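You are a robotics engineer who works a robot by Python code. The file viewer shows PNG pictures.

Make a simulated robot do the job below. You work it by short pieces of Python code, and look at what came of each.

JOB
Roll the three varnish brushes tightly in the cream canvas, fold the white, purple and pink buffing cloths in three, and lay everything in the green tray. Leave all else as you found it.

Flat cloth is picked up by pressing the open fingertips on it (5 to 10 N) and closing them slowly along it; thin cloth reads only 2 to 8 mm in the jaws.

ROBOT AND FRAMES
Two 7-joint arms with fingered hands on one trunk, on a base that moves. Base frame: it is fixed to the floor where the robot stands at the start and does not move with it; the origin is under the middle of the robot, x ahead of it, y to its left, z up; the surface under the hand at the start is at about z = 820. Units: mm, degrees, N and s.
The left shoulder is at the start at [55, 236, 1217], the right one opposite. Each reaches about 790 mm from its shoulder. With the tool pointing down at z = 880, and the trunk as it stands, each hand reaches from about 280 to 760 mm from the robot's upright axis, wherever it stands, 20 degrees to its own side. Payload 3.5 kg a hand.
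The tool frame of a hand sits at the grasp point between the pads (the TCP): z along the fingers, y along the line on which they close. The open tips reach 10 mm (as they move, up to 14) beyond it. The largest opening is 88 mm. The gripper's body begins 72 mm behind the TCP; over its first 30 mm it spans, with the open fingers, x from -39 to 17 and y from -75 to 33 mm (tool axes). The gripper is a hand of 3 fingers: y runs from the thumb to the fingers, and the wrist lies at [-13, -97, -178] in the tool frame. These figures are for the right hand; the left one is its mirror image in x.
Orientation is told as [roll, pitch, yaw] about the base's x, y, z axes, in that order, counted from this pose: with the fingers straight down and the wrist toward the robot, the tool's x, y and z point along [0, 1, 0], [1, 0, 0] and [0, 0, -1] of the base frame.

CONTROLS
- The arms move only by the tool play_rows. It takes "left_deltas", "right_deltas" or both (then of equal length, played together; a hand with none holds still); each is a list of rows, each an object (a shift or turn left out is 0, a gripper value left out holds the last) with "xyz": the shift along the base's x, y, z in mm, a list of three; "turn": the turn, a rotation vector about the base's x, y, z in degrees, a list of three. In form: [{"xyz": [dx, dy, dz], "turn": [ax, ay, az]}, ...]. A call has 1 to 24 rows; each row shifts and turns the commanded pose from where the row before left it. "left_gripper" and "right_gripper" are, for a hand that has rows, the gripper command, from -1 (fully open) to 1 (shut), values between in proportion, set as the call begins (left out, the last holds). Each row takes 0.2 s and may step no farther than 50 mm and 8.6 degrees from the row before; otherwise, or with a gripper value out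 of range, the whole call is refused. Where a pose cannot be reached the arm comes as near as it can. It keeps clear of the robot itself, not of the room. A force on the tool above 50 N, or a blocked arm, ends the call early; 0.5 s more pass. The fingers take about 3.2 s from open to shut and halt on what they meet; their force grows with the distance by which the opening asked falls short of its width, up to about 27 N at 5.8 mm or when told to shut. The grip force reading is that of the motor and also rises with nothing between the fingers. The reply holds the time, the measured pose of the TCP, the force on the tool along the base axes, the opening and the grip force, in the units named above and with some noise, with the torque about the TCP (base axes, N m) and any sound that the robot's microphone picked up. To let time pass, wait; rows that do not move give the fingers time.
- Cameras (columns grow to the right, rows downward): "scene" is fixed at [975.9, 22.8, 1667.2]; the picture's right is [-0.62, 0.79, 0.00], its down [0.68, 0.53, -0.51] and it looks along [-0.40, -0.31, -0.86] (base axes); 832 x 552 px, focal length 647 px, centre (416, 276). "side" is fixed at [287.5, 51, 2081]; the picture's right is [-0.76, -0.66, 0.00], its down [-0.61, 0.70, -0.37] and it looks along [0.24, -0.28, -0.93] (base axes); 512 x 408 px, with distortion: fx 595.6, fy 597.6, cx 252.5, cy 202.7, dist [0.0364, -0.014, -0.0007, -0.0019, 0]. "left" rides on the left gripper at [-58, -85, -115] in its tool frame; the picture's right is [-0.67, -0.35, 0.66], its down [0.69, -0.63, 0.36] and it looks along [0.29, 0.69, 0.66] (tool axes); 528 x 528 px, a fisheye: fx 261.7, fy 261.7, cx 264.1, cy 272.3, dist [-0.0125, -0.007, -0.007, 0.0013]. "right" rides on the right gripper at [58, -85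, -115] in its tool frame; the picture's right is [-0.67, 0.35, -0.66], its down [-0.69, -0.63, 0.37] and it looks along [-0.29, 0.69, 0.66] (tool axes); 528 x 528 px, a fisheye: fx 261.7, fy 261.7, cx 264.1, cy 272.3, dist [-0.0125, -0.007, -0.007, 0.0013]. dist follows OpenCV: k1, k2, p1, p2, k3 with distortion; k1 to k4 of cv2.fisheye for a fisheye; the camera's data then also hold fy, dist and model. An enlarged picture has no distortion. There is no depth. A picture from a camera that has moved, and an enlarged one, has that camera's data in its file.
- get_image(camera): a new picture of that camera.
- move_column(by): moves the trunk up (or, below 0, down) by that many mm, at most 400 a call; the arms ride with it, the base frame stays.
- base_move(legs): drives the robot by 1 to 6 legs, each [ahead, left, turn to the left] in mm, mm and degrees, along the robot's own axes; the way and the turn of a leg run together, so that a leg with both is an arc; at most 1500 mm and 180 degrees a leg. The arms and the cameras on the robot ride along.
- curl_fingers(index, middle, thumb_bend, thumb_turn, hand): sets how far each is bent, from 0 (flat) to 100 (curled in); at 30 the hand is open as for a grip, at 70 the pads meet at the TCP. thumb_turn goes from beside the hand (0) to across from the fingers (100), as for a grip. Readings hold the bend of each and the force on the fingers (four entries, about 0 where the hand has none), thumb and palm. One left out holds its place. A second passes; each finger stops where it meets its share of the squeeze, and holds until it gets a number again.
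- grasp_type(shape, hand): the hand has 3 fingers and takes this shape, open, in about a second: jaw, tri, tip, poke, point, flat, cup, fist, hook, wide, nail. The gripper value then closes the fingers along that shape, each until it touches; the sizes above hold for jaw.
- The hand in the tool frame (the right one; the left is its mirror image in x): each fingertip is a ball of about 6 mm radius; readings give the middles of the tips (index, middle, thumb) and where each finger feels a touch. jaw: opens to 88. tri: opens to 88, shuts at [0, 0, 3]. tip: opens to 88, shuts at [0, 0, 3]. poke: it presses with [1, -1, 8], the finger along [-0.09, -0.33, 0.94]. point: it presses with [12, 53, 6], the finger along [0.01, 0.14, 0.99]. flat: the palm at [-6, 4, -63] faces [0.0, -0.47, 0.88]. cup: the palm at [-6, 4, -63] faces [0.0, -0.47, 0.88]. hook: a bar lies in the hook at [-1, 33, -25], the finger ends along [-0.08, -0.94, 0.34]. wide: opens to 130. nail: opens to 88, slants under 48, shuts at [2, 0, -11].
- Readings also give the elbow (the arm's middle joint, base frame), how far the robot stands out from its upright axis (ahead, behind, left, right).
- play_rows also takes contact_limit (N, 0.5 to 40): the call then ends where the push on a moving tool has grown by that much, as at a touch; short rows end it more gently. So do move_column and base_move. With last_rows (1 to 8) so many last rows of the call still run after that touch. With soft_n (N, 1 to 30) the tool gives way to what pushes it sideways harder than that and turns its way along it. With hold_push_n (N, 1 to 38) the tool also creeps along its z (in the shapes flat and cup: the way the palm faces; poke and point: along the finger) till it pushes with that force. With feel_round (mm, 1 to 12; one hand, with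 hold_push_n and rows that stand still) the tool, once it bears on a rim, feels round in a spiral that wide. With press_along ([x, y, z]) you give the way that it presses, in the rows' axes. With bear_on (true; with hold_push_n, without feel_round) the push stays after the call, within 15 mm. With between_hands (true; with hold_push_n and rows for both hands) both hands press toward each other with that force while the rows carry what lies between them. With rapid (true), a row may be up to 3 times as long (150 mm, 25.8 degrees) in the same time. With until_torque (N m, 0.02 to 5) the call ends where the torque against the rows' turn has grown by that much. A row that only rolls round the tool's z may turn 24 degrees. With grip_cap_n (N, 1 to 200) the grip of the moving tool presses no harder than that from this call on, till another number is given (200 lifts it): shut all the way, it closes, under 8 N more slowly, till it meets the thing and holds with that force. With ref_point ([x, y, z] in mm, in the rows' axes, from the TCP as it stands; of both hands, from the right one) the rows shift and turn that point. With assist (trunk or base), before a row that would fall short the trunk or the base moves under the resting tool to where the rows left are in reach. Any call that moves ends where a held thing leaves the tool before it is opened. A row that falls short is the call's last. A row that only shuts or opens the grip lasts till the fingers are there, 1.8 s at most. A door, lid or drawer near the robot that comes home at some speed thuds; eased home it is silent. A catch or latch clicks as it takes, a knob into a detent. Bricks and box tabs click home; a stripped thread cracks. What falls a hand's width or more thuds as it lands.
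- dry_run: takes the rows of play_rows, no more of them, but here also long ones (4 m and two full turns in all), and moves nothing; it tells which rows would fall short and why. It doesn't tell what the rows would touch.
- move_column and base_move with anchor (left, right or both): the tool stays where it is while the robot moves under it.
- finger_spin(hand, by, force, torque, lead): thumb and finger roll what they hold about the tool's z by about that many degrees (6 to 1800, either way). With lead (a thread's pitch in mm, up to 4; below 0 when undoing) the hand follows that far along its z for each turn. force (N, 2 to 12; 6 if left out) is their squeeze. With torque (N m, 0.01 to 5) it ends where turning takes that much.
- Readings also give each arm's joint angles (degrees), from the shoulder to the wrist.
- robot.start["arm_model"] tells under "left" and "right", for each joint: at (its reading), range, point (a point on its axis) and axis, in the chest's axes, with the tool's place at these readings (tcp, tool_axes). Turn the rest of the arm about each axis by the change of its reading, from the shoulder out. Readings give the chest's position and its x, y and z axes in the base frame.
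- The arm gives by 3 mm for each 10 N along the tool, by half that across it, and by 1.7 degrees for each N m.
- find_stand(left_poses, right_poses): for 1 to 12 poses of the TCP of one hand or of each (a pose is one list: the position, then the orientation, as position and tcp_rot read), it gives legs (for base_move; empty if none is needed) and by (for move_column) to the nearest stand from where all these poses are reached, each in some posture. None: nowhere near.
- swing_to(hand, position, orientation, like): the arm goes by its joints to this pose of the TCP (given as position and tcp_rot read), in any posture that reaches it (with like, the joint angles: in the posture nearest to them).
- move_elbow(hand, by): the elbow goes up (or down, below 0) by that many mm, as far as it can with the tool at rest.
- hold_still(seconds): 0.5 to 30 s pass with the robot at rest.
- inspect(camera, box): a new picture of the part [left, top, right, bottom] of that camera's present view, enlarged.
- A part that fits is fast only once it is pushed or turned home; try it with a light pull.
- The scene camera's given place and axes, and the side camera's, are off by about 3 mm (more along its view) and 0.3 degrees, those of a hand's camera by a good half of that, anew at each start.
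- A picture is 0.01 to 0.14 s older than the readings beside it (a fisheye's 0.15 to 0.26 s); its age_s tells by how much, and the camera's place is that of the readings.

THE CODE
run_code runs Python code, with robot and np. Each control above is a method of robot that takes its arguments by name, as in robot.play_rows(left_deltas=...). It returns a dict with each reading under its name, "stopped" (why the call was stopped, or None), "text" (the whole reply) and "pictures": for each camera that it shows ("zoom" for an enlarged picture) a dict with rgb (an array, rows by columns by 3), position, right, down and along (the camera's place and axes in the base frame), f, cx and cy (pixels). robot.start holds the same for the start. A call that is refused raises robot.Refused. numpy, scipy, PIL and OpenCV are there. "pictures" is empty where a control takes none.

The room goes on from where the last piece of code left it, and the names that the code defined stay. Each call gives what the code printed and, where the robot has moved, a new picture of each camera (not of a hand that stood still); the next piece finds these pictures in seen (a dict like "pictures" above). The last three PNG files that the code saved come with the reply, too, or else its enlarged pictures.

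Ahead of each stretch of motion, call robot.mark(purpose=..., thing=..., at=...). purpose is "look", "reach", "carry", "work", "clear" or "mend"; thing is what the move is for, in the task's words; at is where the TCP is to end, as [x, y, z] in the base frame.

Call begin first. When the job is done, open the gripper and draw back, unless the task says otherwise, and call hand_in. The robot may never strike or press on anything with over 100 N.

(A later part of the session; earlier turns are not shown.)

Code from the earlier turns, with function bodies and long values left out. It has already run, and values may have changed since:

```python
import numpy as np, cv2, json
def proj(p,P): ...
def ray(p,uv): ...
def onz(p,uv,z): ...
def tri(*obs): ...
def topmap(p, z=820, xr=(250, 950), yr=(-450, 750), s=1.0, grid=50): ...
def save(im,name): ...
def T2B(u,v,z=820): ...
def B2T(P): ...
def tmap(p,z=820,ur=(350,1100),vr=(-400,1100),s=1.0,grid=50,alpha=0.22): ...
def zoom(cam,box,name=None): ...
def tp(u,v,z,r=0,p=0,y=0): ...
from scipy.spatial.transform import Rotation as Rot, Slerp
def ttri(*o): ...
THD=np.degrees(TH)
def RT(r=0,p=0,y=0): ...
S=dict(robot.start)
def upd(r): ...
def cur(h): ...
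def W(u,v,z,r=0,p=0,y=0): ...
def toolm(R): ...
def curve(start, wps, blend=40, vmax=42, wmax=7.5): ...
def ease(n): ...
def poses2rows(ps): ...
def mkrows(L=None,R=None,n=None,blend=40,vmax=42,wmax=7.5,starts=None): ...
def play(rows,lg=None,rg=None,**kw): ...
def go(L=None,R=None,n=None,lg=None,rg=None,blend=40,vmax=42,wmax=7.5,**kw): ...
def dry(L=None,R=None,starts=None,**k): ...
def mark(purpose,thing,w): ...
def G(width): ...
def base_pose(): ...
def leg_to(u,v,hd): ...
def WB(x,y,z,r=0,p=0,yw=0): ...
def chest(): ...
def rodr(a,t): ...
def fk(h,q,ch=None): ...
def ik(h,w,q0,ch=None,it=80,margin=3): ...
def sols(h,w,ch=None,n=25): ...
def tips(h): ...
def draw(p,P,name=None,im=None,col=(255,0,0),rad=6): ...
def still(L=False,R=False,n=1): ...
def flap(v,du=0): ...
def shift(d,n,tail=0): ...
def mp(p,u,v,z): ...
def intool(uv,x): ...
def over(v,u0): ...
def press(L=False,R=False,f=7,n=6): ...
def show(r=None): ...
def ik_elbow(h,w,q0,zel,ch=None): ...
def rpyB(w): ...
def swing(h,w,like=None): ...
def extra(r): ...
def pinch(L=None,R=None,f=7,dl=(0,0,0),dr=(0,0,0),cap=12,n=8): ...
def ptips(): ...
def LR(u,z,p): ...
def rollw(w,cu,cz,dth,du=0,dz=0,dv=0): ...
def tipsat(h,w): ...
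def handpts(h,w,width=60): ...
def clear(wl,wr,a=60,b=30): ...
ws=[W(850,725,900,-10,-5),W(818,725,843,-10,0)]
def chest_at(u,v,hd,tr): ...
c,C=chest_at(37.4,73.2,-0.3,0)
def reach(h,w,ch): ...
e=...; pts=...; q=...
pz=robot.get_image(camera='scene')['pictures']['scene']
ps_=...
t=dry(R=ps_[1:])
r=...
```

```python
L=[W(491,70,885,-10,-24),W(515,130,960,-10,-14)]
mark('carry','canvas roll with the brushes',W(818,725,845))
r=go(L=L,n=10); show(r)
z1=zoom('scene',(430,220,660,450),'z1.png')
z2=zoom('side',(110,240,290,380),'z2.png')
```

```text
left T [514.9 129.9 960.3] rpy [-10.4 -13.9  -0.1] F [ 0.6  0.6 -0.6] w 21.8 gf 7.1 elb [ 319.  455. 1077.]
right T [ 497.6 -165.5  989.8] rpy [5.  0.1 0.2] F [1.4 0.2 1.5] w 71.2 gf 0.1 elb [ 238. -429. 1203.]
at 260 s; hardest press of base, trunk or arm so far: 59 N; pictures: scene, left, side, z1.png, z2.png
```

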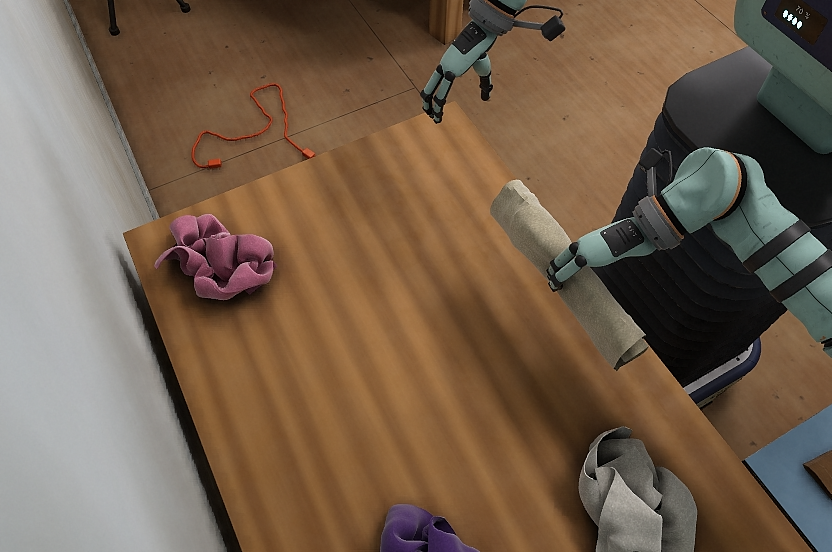

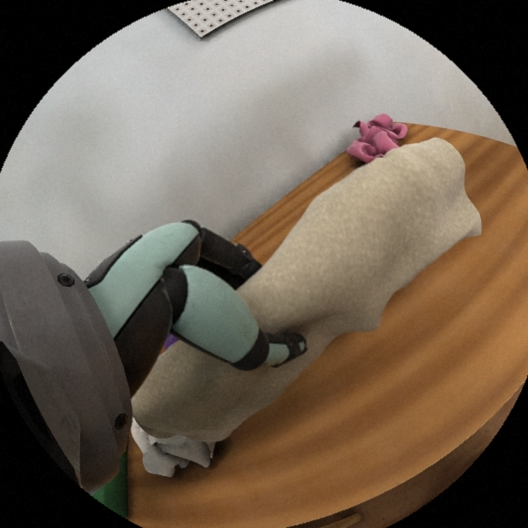

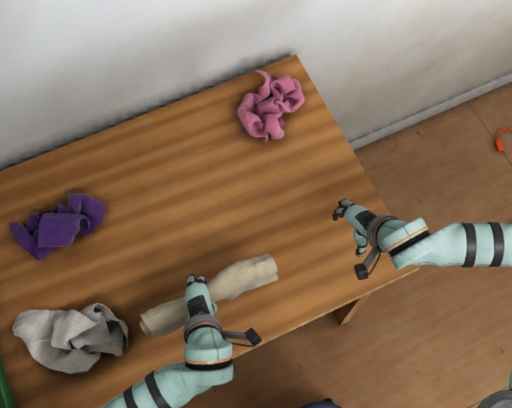

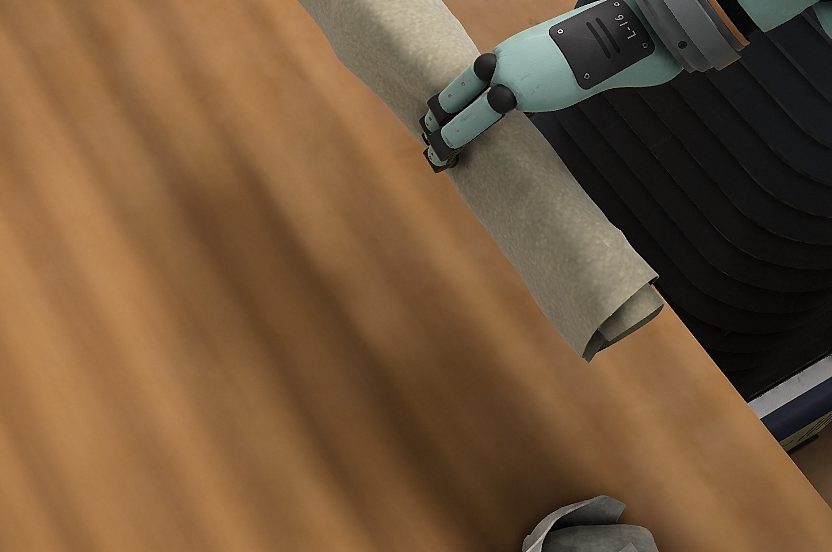

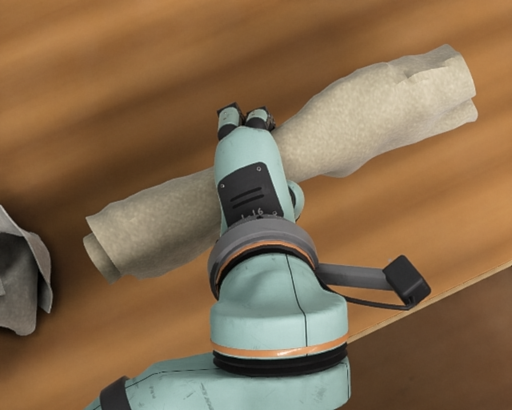

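```python
s_=seen['scene']; d_=seen['side']
print(ttri((z1,(625,315)),(z2,(100,250))), ttri((s_,(504,194)),(z2,(468,80))))
print(ttri((z1,(657,279)),(z2,(118,278))),ttri((z1,(587,360)),(z2,(87,217))))
a=tmap(z2,z=950,ur=(440,600),vr=(-50,300),s=3,grid=20); b=tmap(s_,z=950,ur=(440,600),vr=(-50,300),s=3,grid=20)
save(np.vstack([a,b]),'m2.png')
```

```text
(array([511.6, 254.3, 964.1]), [0.6, 0.6]) (array([513.4, -17.6, 957.1]), [2.1, 2.1])
(array([488.5, 248.9, 970.6]), [0.5, 0.5]) (array([537.5, 258.3, 951. ]), [4.2, 4.2])
at 260 s; hardest press of base, trunk or arm so far: 59 N; pictures: m2.png
```

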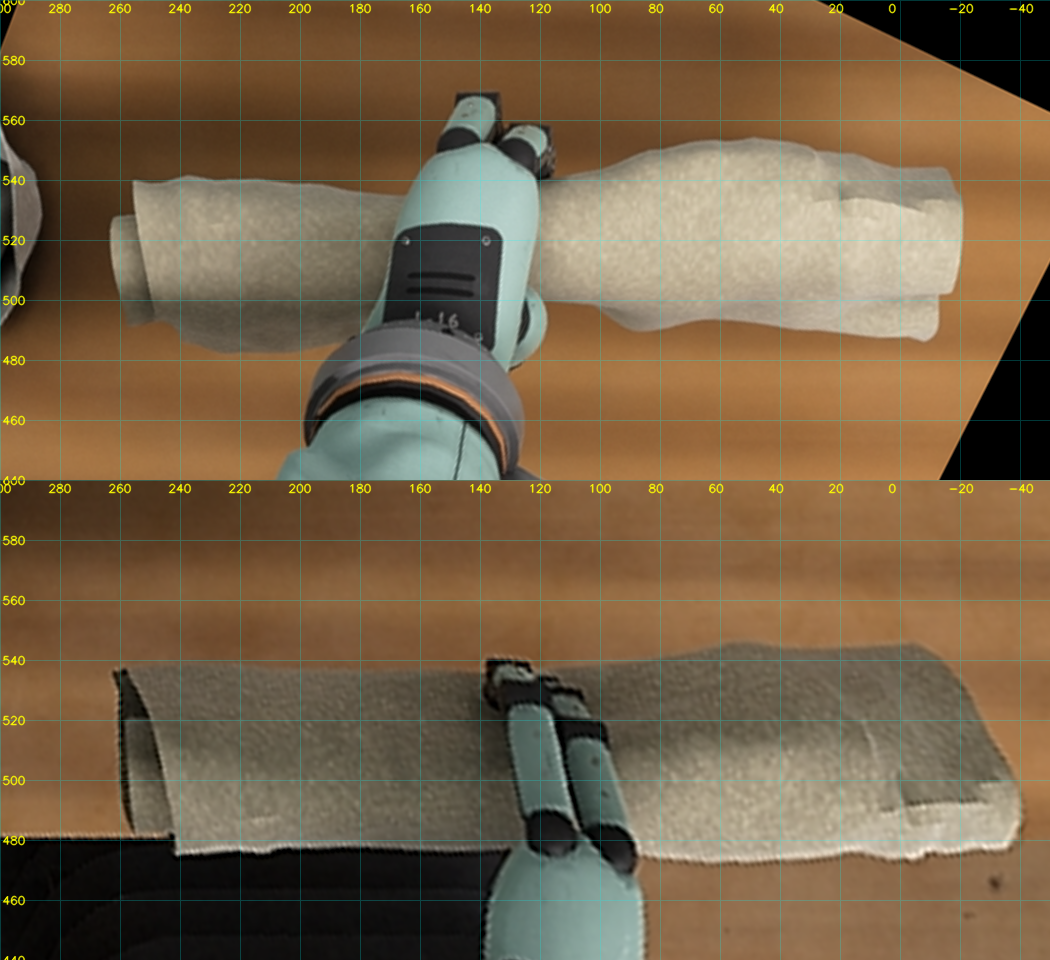

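```python
mark('carry','canvas roll with the brushes',W(818,742,845))
r=upd(robot.base_move(legs=[leg_to(165,197,0)])); print(extra(r), base_pose()); show(r)
if not r['stopped']:
    L=[W(700,450,1010,-10,-13,0),W(790,730,1040,-10,-12,-2)]
    t=dry(L)
    if 'every row' in t:
        r=go(L=L,n=16,blend=120); show(r)
```

```text
[] (np.float64(164.6413549246987), np.float64(191.86715260450234), np.float64(0.1999999999999993))
left T [642.2 253.8 960.3] rpy [-10.4 -13.9  -0. ] F [-0.5  0.6 -0.8] w 21.8 gf 6.9 elb [ 446.  579. 1077.]
right T [625.  -41.6 989.6] rpy [5.  0.1 0.2] F [3.2 0.3 1.4] w 71.2 gf 0.0 elb [ 364. -305. 1203.]
every row is in reach
left fingertips at the last pose, as now bent (base frame): [[1027.0, 343.0, 1041.0], [1034.0, 356.0, 1039.0], [997.0, 364.0, 1034.0]]
left T [ 789.8  731.1 1039.6] rpy [-10.1 -12.3  -2. ] F [-0.3  0.6 -0.4] w 21.8 gf 6.9 elb [ 385.  683. 1185.]
right T [624.4 -40.9 990.1] rpy [4.9 0.1 0.2] F [2.7 0.7 1.5] w 71.2 gf 0.1 elb [ 364. -305. 1203.]
at 271 s; hardest press of base, trunk or arm so far: 59 N; pictures: scene, right, left, side
```

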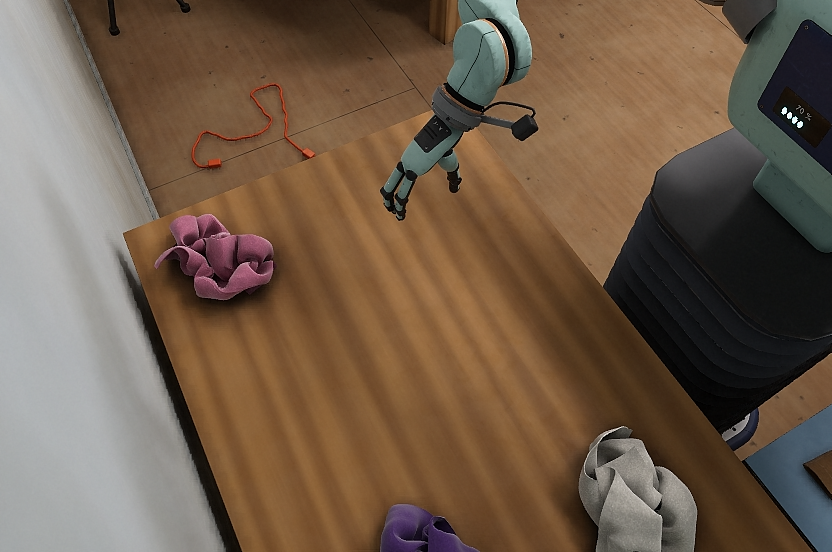

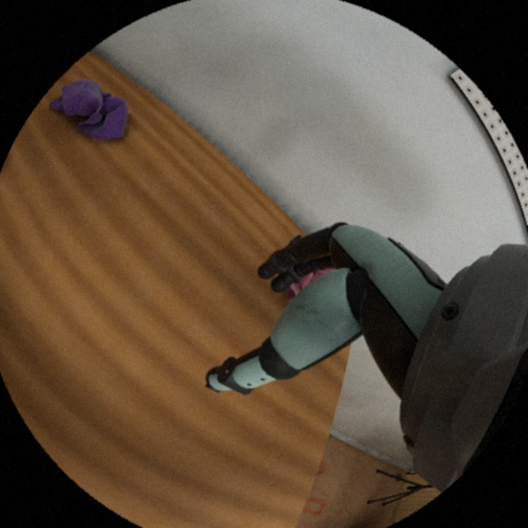

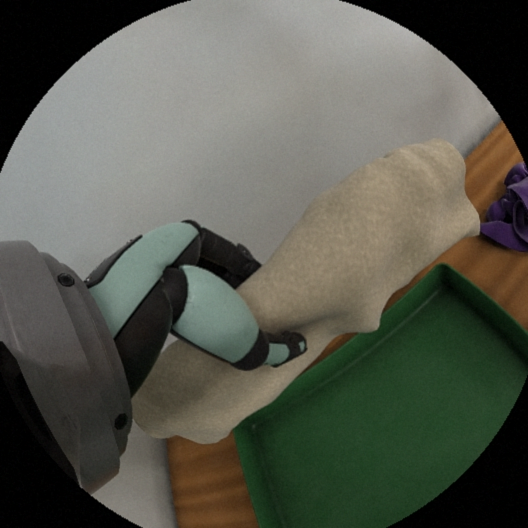

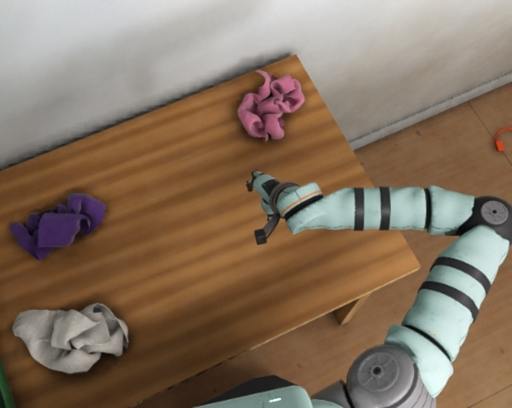

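```python
pl=seen['left']; TR1=pl
z3=zoom('left',(220,230,528,528),'z3.png')
a=tmap(pl,z=826,ur=(560,960),vr=(480,1000),s=2,grid=20,alpha=0.12); b=tmap(pl,z=868,ur=(560,960),vr=(480,1000),s=2,grid=20,alpha=0.12)
g=lambda im:(255*(im/255.)**0.6).astype(np.uint8)
save(g(a),'ma.png'); save(g(b),'mb.png'); save(g(z3['rgb']),'z3.png')
```

```text
at 271 s; hardest press of base, trunk or arm so far: 59 N; pictures: ma.png, mb.png, z3.png
```

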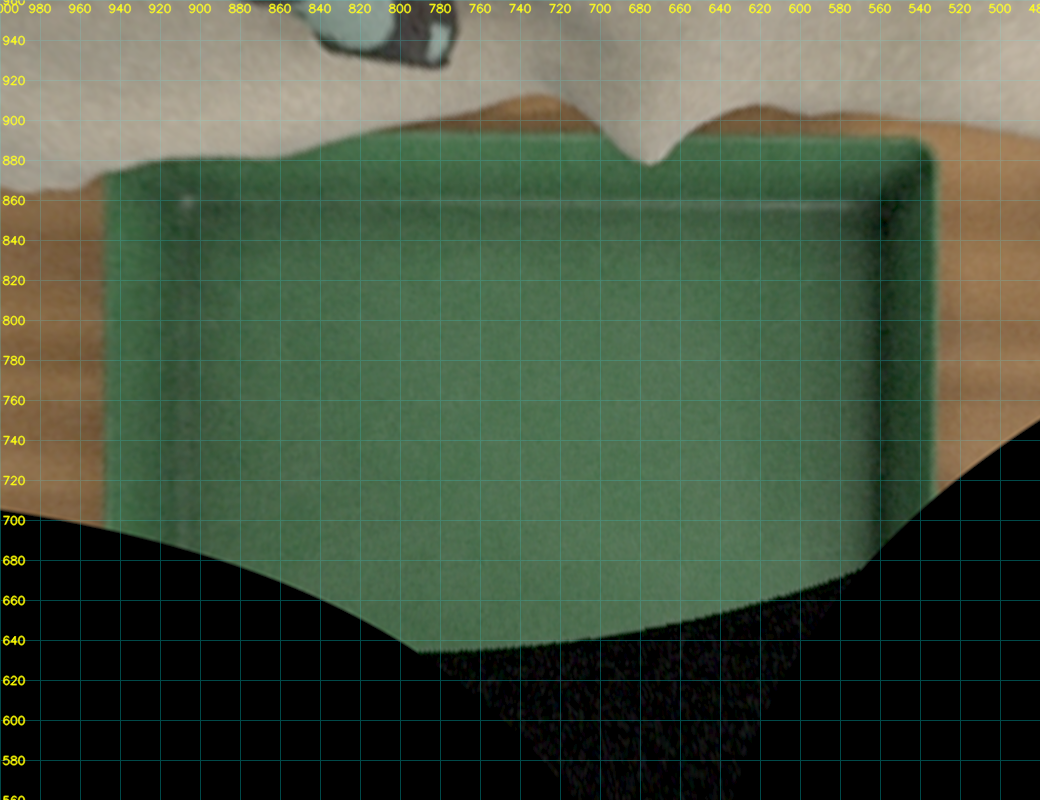

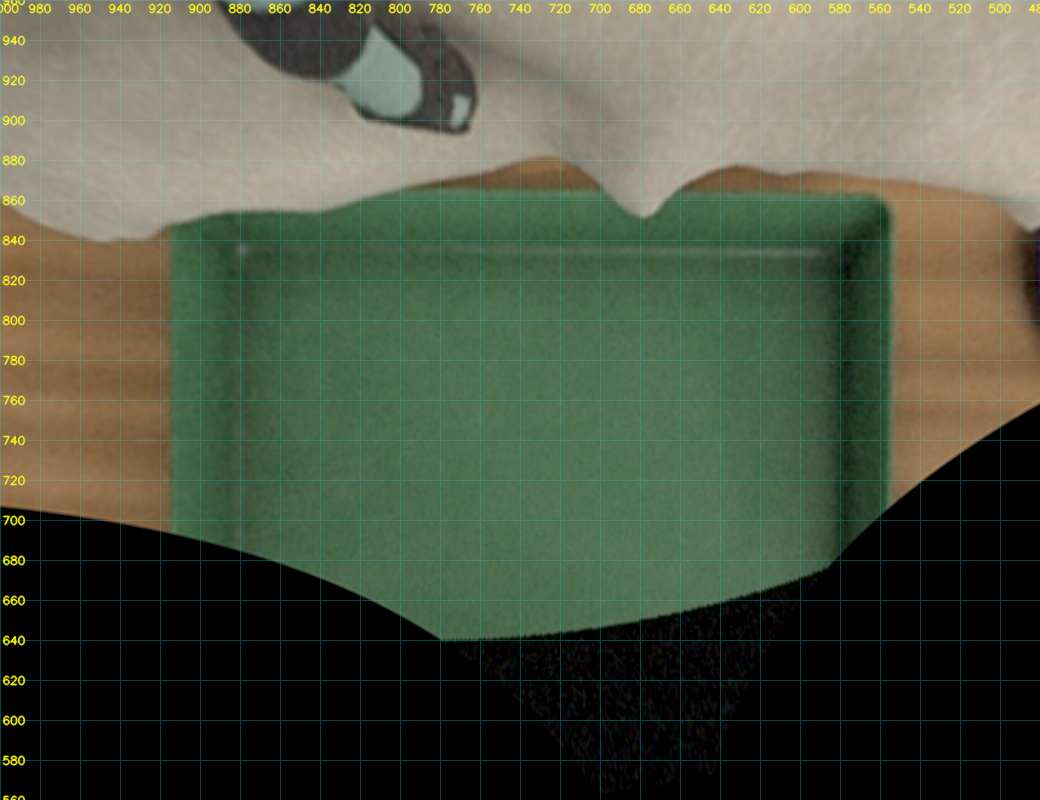

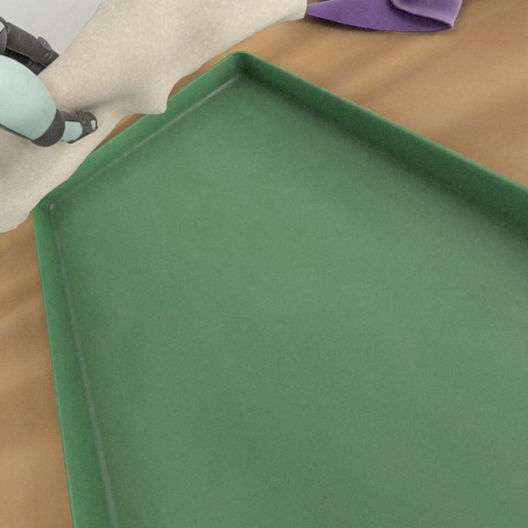

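```python
mark('carry','canvas roll with the brushes',W(812,743,848))
r=upd(robot.move_column(by=-125,anchor='right')); print(extra(r)); show(r); print(S['chest position'],S['trunk travel left (down, up)'])
L=[W(822,743,893,-11,-16,-2),W(825,743,874,-11,-16,-2),W(803,743,853,-11,-14,-2),W(812,743,849,-11,6,-2)]
t=dry(L)
pl=robot.get_image(camera='left')['pictures']['left']; TR2=pl
save(g(pl['rgb']),'l.png')
```

```text
[]
left T [789.3 731.2 915.5] rpy [ -9.9 -12.2  -1.9] F [-0.7  2.6 -0.3] w 21.8 gf 7.2 elb [ 381.  708. 1022.]
right T [624.1 -40.8 991.4] rpy [5.  0.  0.3] F [2.8 1.5 0.5] w 71.2 gf 0.1 elb [ 375. -314. 1144.]
[269.6, 97.3, 1073.9] [-156.0, 299.0]
every row is in reach
left fingertips at the last pose, as now bent (base frame): [[1052.0, 345.0, 844.0], [1059.0, 358.0, 842.0], [1022.0, 366.0, 848.0]]
at 274 s; hardest press of base, trunk or arm so far: 59 N; pictures: scene, left, side, l.png
```

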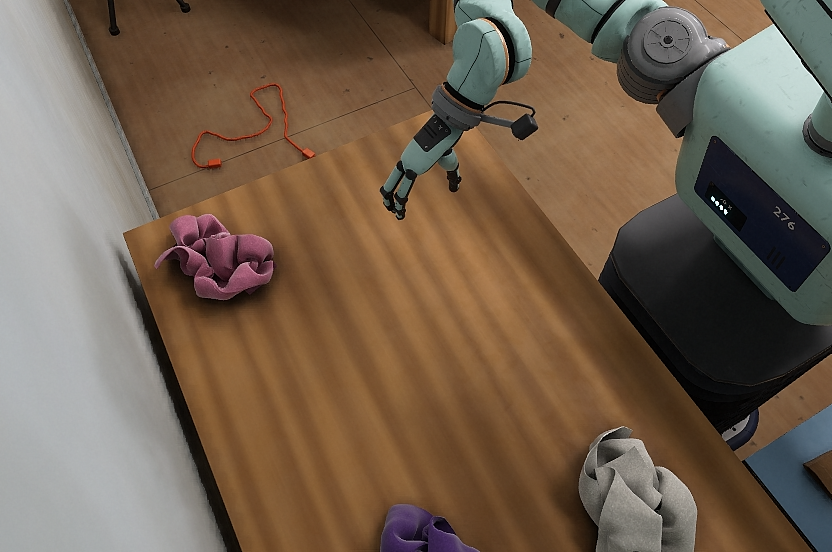

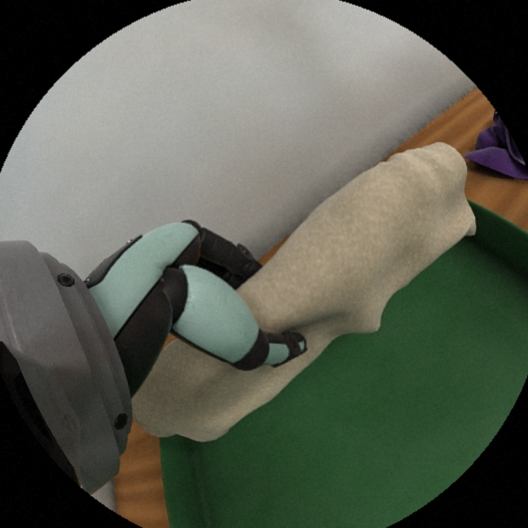

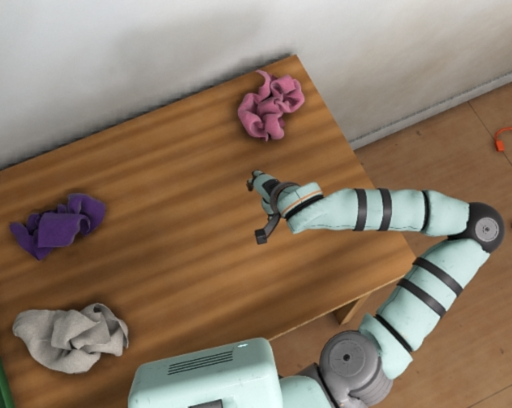

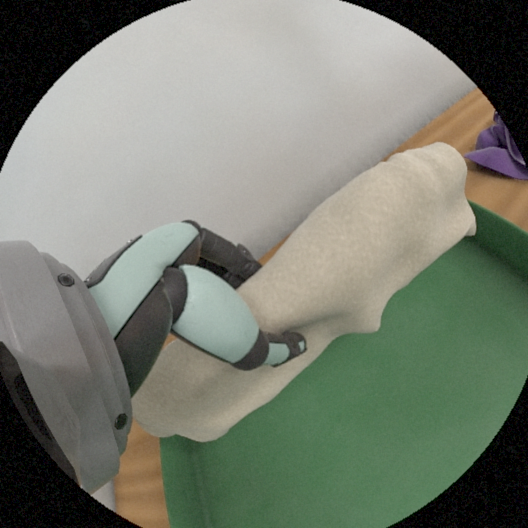

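```python
L=[W(818,742,897,-11,-15,-2),W(826,743,873,-11,-17,-2),W(800,743,854,-11,-14,-2)]
r=go(L=L,n=10,blend=18); show(r)
A=robot.get_image(camera='left')['pictures']['left']
if not r['stopped']:
    r=go(L=[W(811,743,848,-11,6,-2)],n=6); show(r); ptips()
B=robot.get_image(camera='left')['pictures']['left']
save(np.hstack([g(A['rgb']),g(B['rgb'])]),'l.png')
z3=zoom('left',(200,110,500,410)); save(g(z3['rgb']),'z3.png')
```

```text
left T [800.  741.1 854.5] rpy [-11.1 -14.   -1.9] F [-0.8  1.2 -0.6] w 21.8 gf 6.7 elb [393. 693. 986.]
right T [624.5 -40.7 990.3] rpy [5.  0.1 0.3] F [2.6 1.  1. ] w 71.2 gf 0.2 elb [ 375. -314. 1143.]
left T [811.4 743.8 847.6] rpy [-11.3   6.1  -2.2] F [ 0.4 -1.   1.1] w 21.4 gf 6.9 elb [ 506.  616. 1054.]
right T [624.3 -40.6 990.6] rpy [5.  0.  0.3] F [ 2.9 -0.3 -0.5] w 71.2 gf 0.2 elb [ 375. -314. 1143.]
left [[827.5, 736.2, 843.6], [828.9, 750.9, 840.5], [791.5, 744.2, 846.8]]
right [[664.7, -35.0, 987.6], [665.2, -48.5, 987.1], [582.3, -40.6, 987.3]]
at 279 s; hardest press of base, trunk or arm so far: 59 N; pictures: scene, left, side, l.png, z3.png
```

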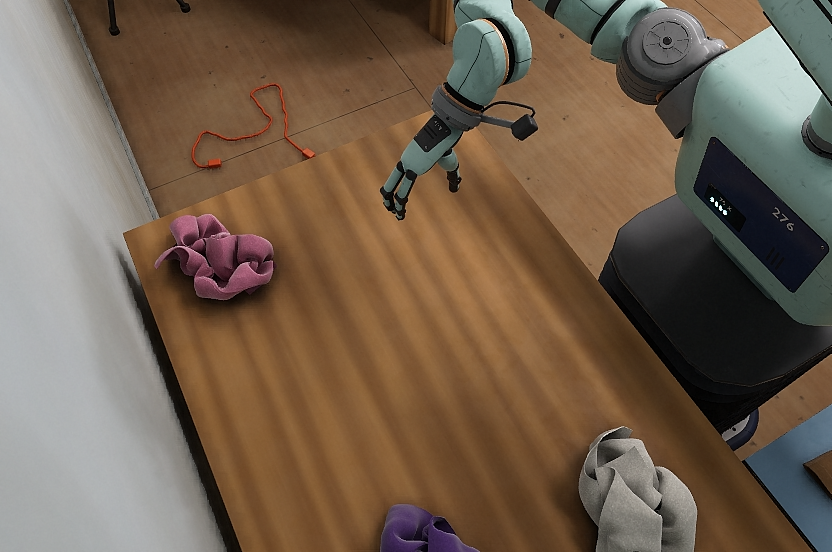

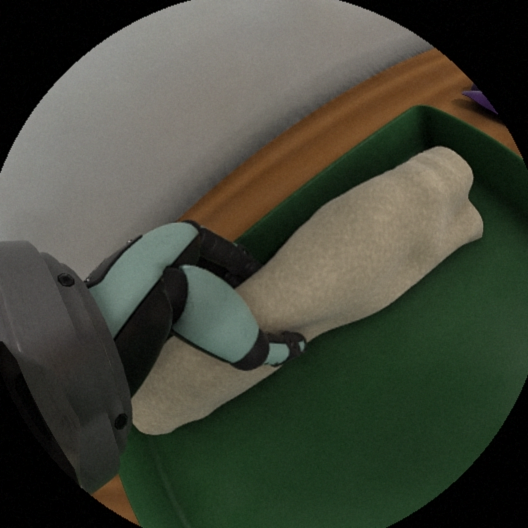

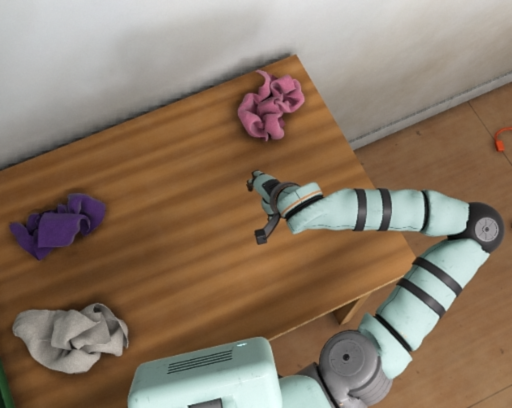

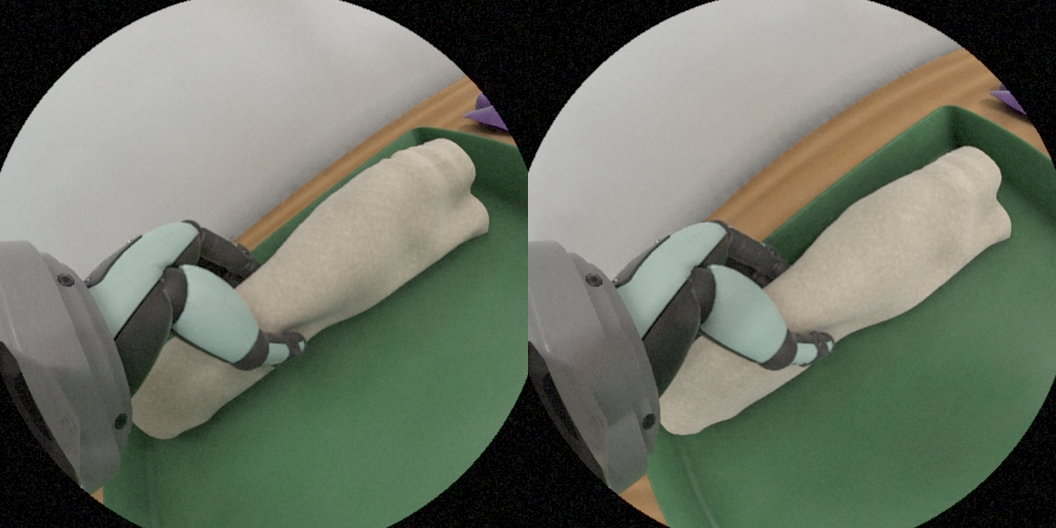

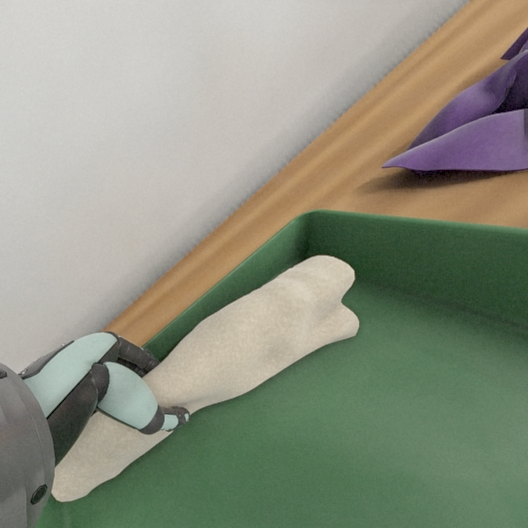

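```python
mark('clear','canvas roll with the brushes',W(760,690,960))
r=go(L=[W(808,743.5,846,-11,5,-2)],n=7,lg=G(60)); show(r)
A=robot.get_image(camera='left')['pictures']['left']
r=go(L=[W(806,743,895,-11,4,-2),W(770,690,965,-8,4,0)],n=9); show(r)
B=robot.get_image(camera='left')['pictures']['left']; RL1=B
save(np.hstack([g(A['rgb']),g(B['rgb'])]),'l.png')
z3=zoom('left',(130,190,430,490)); save(g(z3['rgb']),'z3.png')
save(g(tmap(B,z=845,ur=(700,900),vr=(540,940),s=2.5,grid=20,alpha=0.12)),'m.png')
```

```text
left T [807.2 743.5 846. ] rpy [-10.7   4.9  -2.1] F [ 1.  -0.5 -0.2] w 62.6 gf 0.0 elb [ 477.  643. 1028.]
right T [624.5 -40.9 990.2] rpy [5.  0.1 0.3] F [ 3.4  0.8 -0.5] w 71.2 gf 0.1 elb [ 375. -314. 1144.]
left T [770.  689.6 965.4] rpy [-8.2  4.2 -0. ] F [ 1.1 -0.8  0.4] w 62.6 gf 0.1 elb [ 410.  697. 1062.]
right T [624.6 -41.  990.2] rpy [5.  0.  0.3] F [ 2.6  0.3 -0.2] w 71.2 gf 0.1 elb [ 375. -314. 1143.]
at 284 s; hardest press of base, trunk or arm so far: 59 N; pictures: scene, left, side, l.png, z3.png, m.png
```

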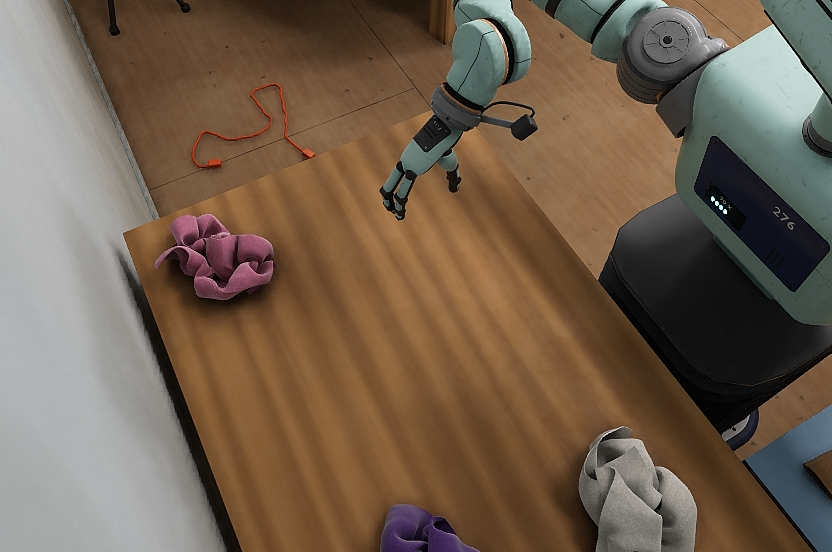

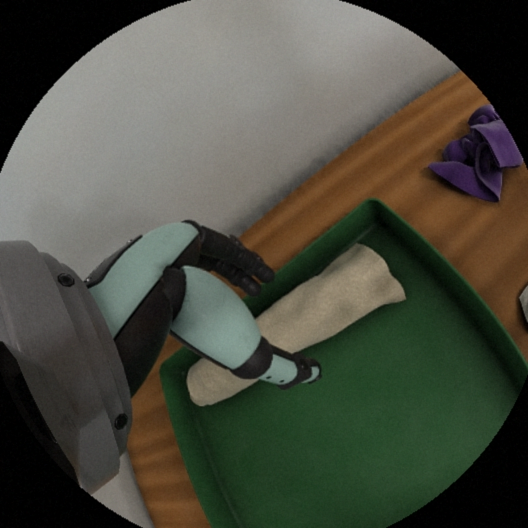

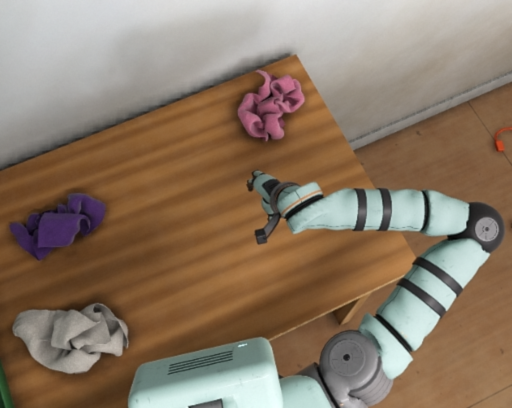

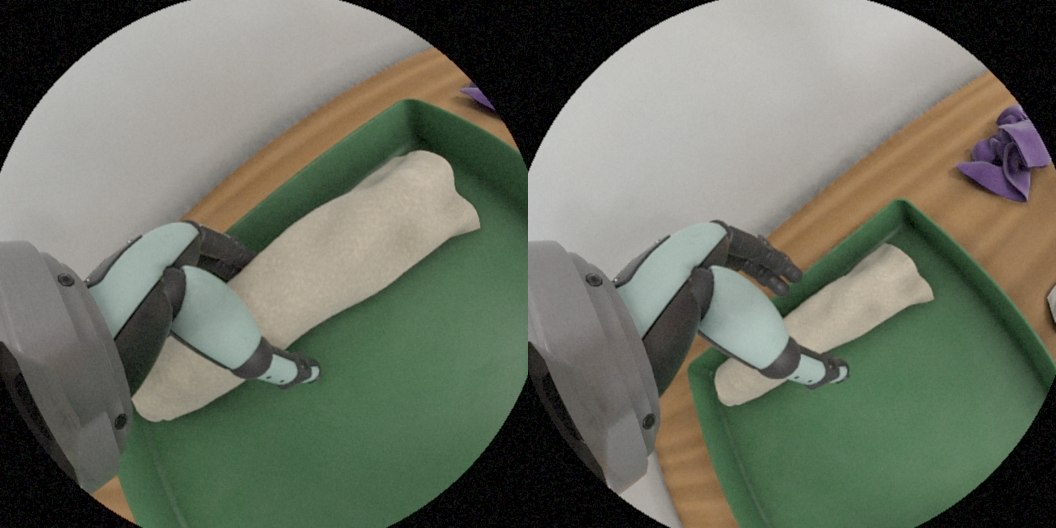

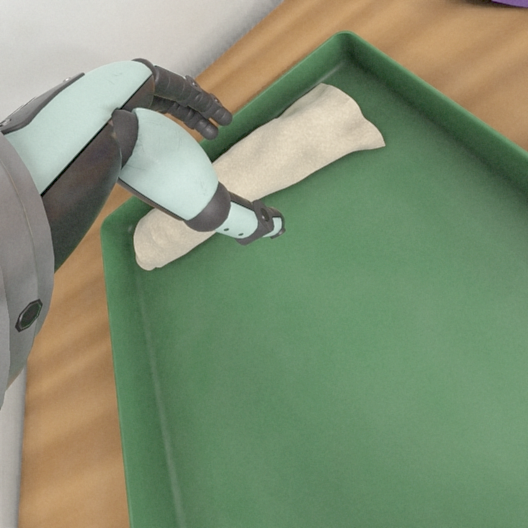

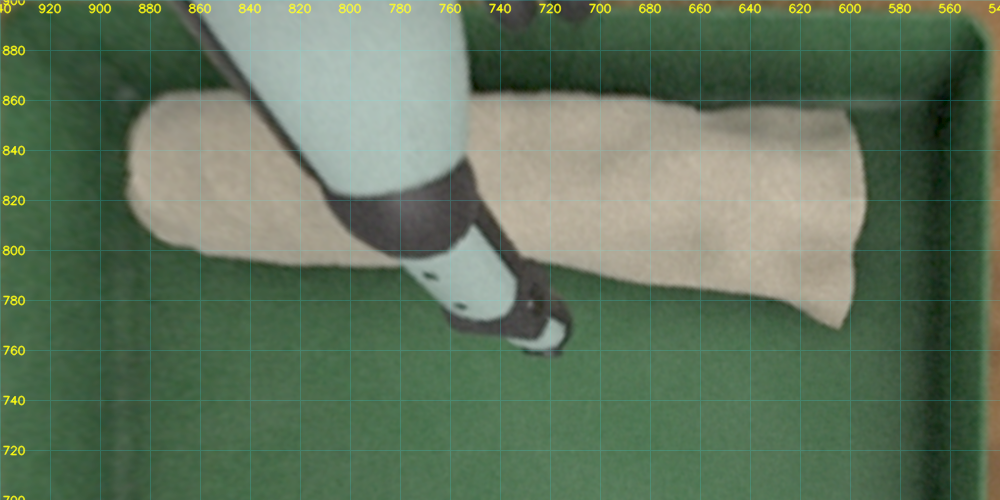

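```python
w1=zoom('scene',(550,415,750,552),'w1.png')
w2=zoom('side',(0,285,140,397)); save(cv2.resize(w2['rgb'],None,fx=1.8,fy=1.8,interpolation=cv2.INTER_CUBIC),'w2.png')
save(np.hstack([tmap(w1,z=850,ur=(470,720),vr=(280,540),s=2.2,grid=20,alpha=0.12),tmap(w2,z=850,ur=(470,720),vr=(280,540),s=2.2,grid=20,alpha=0.12)]),'m.png')
```

```text
at 284 s; hardest press of base, trunk or arm so far: 59 N; pictures: w1.png, w2.png, m.png
```

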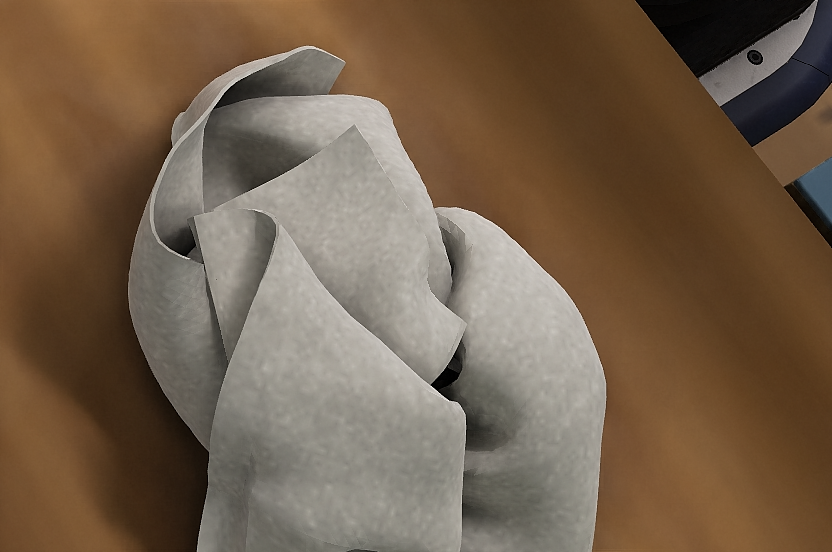

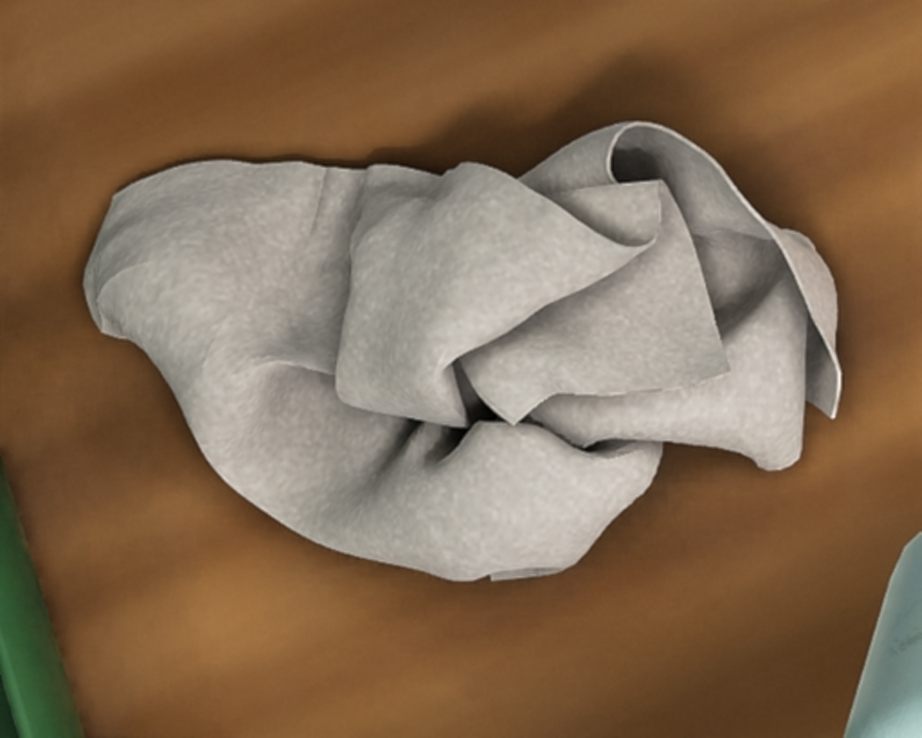

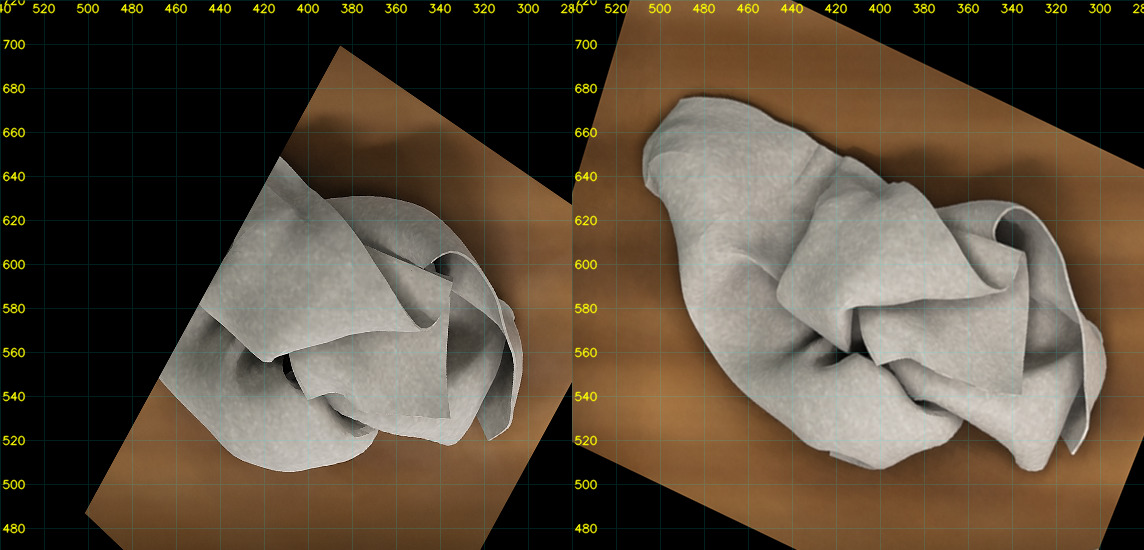

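```python
k=1.8
for nm,a,b in [('A',(355,124),(729,372)),('B',(346,62),(835,417)),('F',(192,216),(661,181)),('E',(466,325),(514,424)),('edge1',(428,282),(560,394)),('bulge',(382,103),(790,465)),('Btop',(305,46),(840,375)),('cross',(205,117),(778,238)),('loop',(200,262),(620,182)),('c',(462,410),(437,368))]:
    print(nm,ttri((w1,a),(w2,(b[0]/k,b[1]/k))))
w3=zoom('scene',(575,420,665,480),'w3.png')
w4=zoom('side',(75,295,140,360)); save(cv2.resize(w4['rgb'],None,fx=1.6,fy=1.6,interpolation=cv2.INTER_CUBIC),'w4.png')
print(B2T(w1['position']),B2T(w2['position']))
```

```text
A (array([536.4, 335.6, 864.3]), [1.4, 1.4])
B (array([515.3, 315.3, 838.7]), [2.1, 2.1])
F (array([599.1, 334. , 867.5]), [2.0, 2.0])
E (array([548.3, 399. , 870.7]), [1.9, 1.9])
edge1 (array([550.5, 383.7, 871.2]), [2.2, 2.2])
bulge (array([509.7, 332.4, 831.5]), [0.5, 0.5])
Btop (array([525.7, 306.9, 844.7]), [0.5, 0.5])
cross (array([571.2, 309.6, 851.7]), [1.9, 1.9])
loop (array([604.8, 345.9, 865.9]), [2.1, 2.1])
c (array([570.3, 414.6, 882.2]), [4.5, 4.5])
[ 886.5817673   408.50143194 1667.2       ] [ 243.59991246  160.98550447 2081.        ]
at 284 s; hardest press of base, trunk or arm so far: 59 N; pictures: w3.png, w4.png
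```

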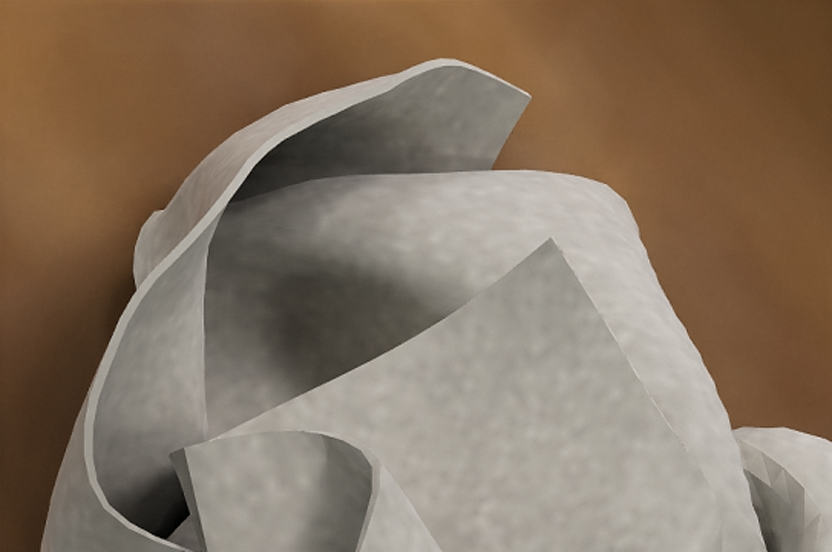

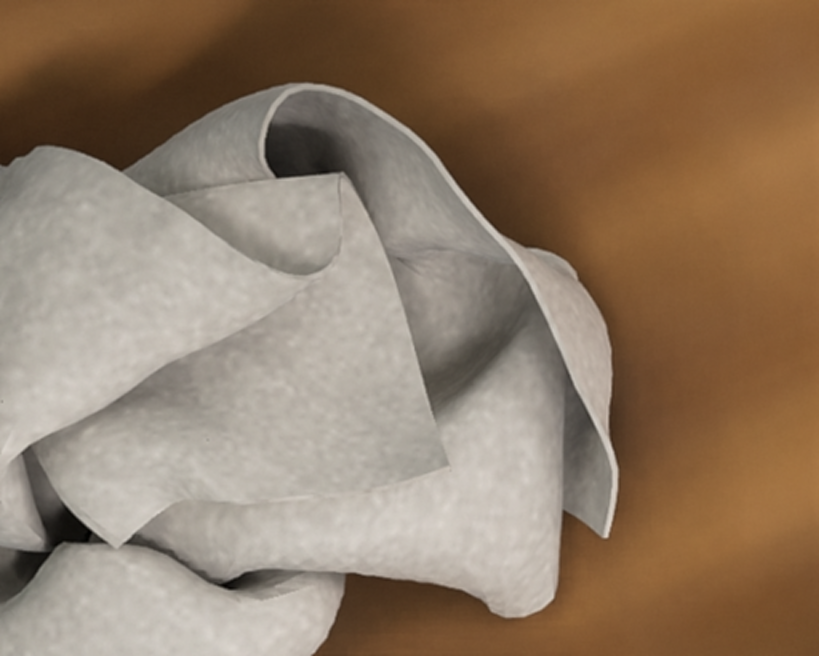

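```python
def stereo(pa,pb,ur,vr,zr=(820,900),s=1.5,win=15,dub=0,dvb=0):
    zs=np.arange(zr[0],zr[1],1.5); sc=[]
    def gray(p,z,du=0,dv=0):
        im=tmap(p,z=z,ur=(ur[0]+du,ur[1]+du),vr=(vr[0]+dv,vr[1]+dv),s=s,grid=0).astype(np.float32).mean(2)
        return cv2.GaussianBlur(im,(0,0),1.2)-cv2.GaussianBlur(im,(0,0),5)
    for z in zs:
        a=gray(pa,z); b=gray(pb,z,dub,dvb); f=lambda x:cv2.GaussianBlur(x,(0,0),win/2.5)
        sc.append(f(a*b)/np.sqrt(f(a*a)*f(b*b)+1e-3))
    sc=np.array(sc); return zs[sc.argmax(0)],sc.max(0)
Z,C=stereo(w1,w2,(500,620),(300,420))
us=range(600,505,-10); vs=range(400,305,-10)
print('   ',*['%4d'%v for v in vs])
for u in us: print(u,*[('%4d'%Z[int((620-u)*1.5),int((420-v)*1.5)] if C[int((620-u)*1.5),int((420-v)*1.5)]>0.45 else '   .') for v in vs])
```

```text
400  390  380  370  360  350  340  330  320  310
600    .    .    .  899  899  890  872    .  899  895
590  824  848    .    .  896  889    .  820    .  887
580  878  875  874  872  872    .  839    .  859  884
570    .  875  872  872  872    .  841  841    .    .
560  839  872    .    .    .    .  839  841  842  850
550    .  872    .  890    .    .    .  848  845  850
540  872  874  865  866  887  865  866  887  835  844
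530    .  868  865    .  862  854    .  833  833  844
520  851  854  854  850    .  851  845  832  892  892
510  851  853  854  853  851  848  833  830  889  890
at 284 s; hardest press of base, trunk or arm so far: 59 N; pictures: none, as the robot has not moved
```

```python
def along(w,d): return w[0]+toolm(w[1])@np.array(d,float), w[1]
gA=W(551.5,347.5,866.5,0,-36,38)
dirA=np.array([np.cos(np.radians(38)),np.sin(np.radians(38))])
preA=W(551.5-38*dirA[0],347.5-38*dirA[1],880,0,-36,38)
mark('reach','white buffing cloth',gA)
r=upd(robot.move_column(by=125)); show(r)
Rw=[W(520,200,990,3,-25,28),preA]; Lw=[W(600,520,1060,-5,-25,-35)]
t=dry(Lw,Rw)
q,e,pts=ik('right',preA,S['right_joint angles']); print(q.round(),e,B2T(pts[3]))
```

```text
left T [ 771.3  689.4 1087.8] rpy [-8.   4.4 -0.1] F [0.8 2.  0.9] w 62.6 gf 0.0 elb [ 418.  659. 1188.]
right T [ 625.8  -41.1 1113.5] rpy [5.  0.3 0.3] F [ 0.8 -1.4 -0.4] w 71.2 gf 0.1 elb [ 361. -303. 1260.]
Traceback (most recent call last):
  File "code101", line 8, in <module>
    t=dry(Lw,Rw)
  File "code7", line 83, in dry
    t=robot.dry_run(**a)['text']; print(t); return t
      ~~~~~~~~~~~~~^^^^^
Refused: give rows for one hand, or as many for the one as for the other
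at 286 s; hardest press of base, trunk or arm so far: 59 N; pictures: scene, right, left, side
```

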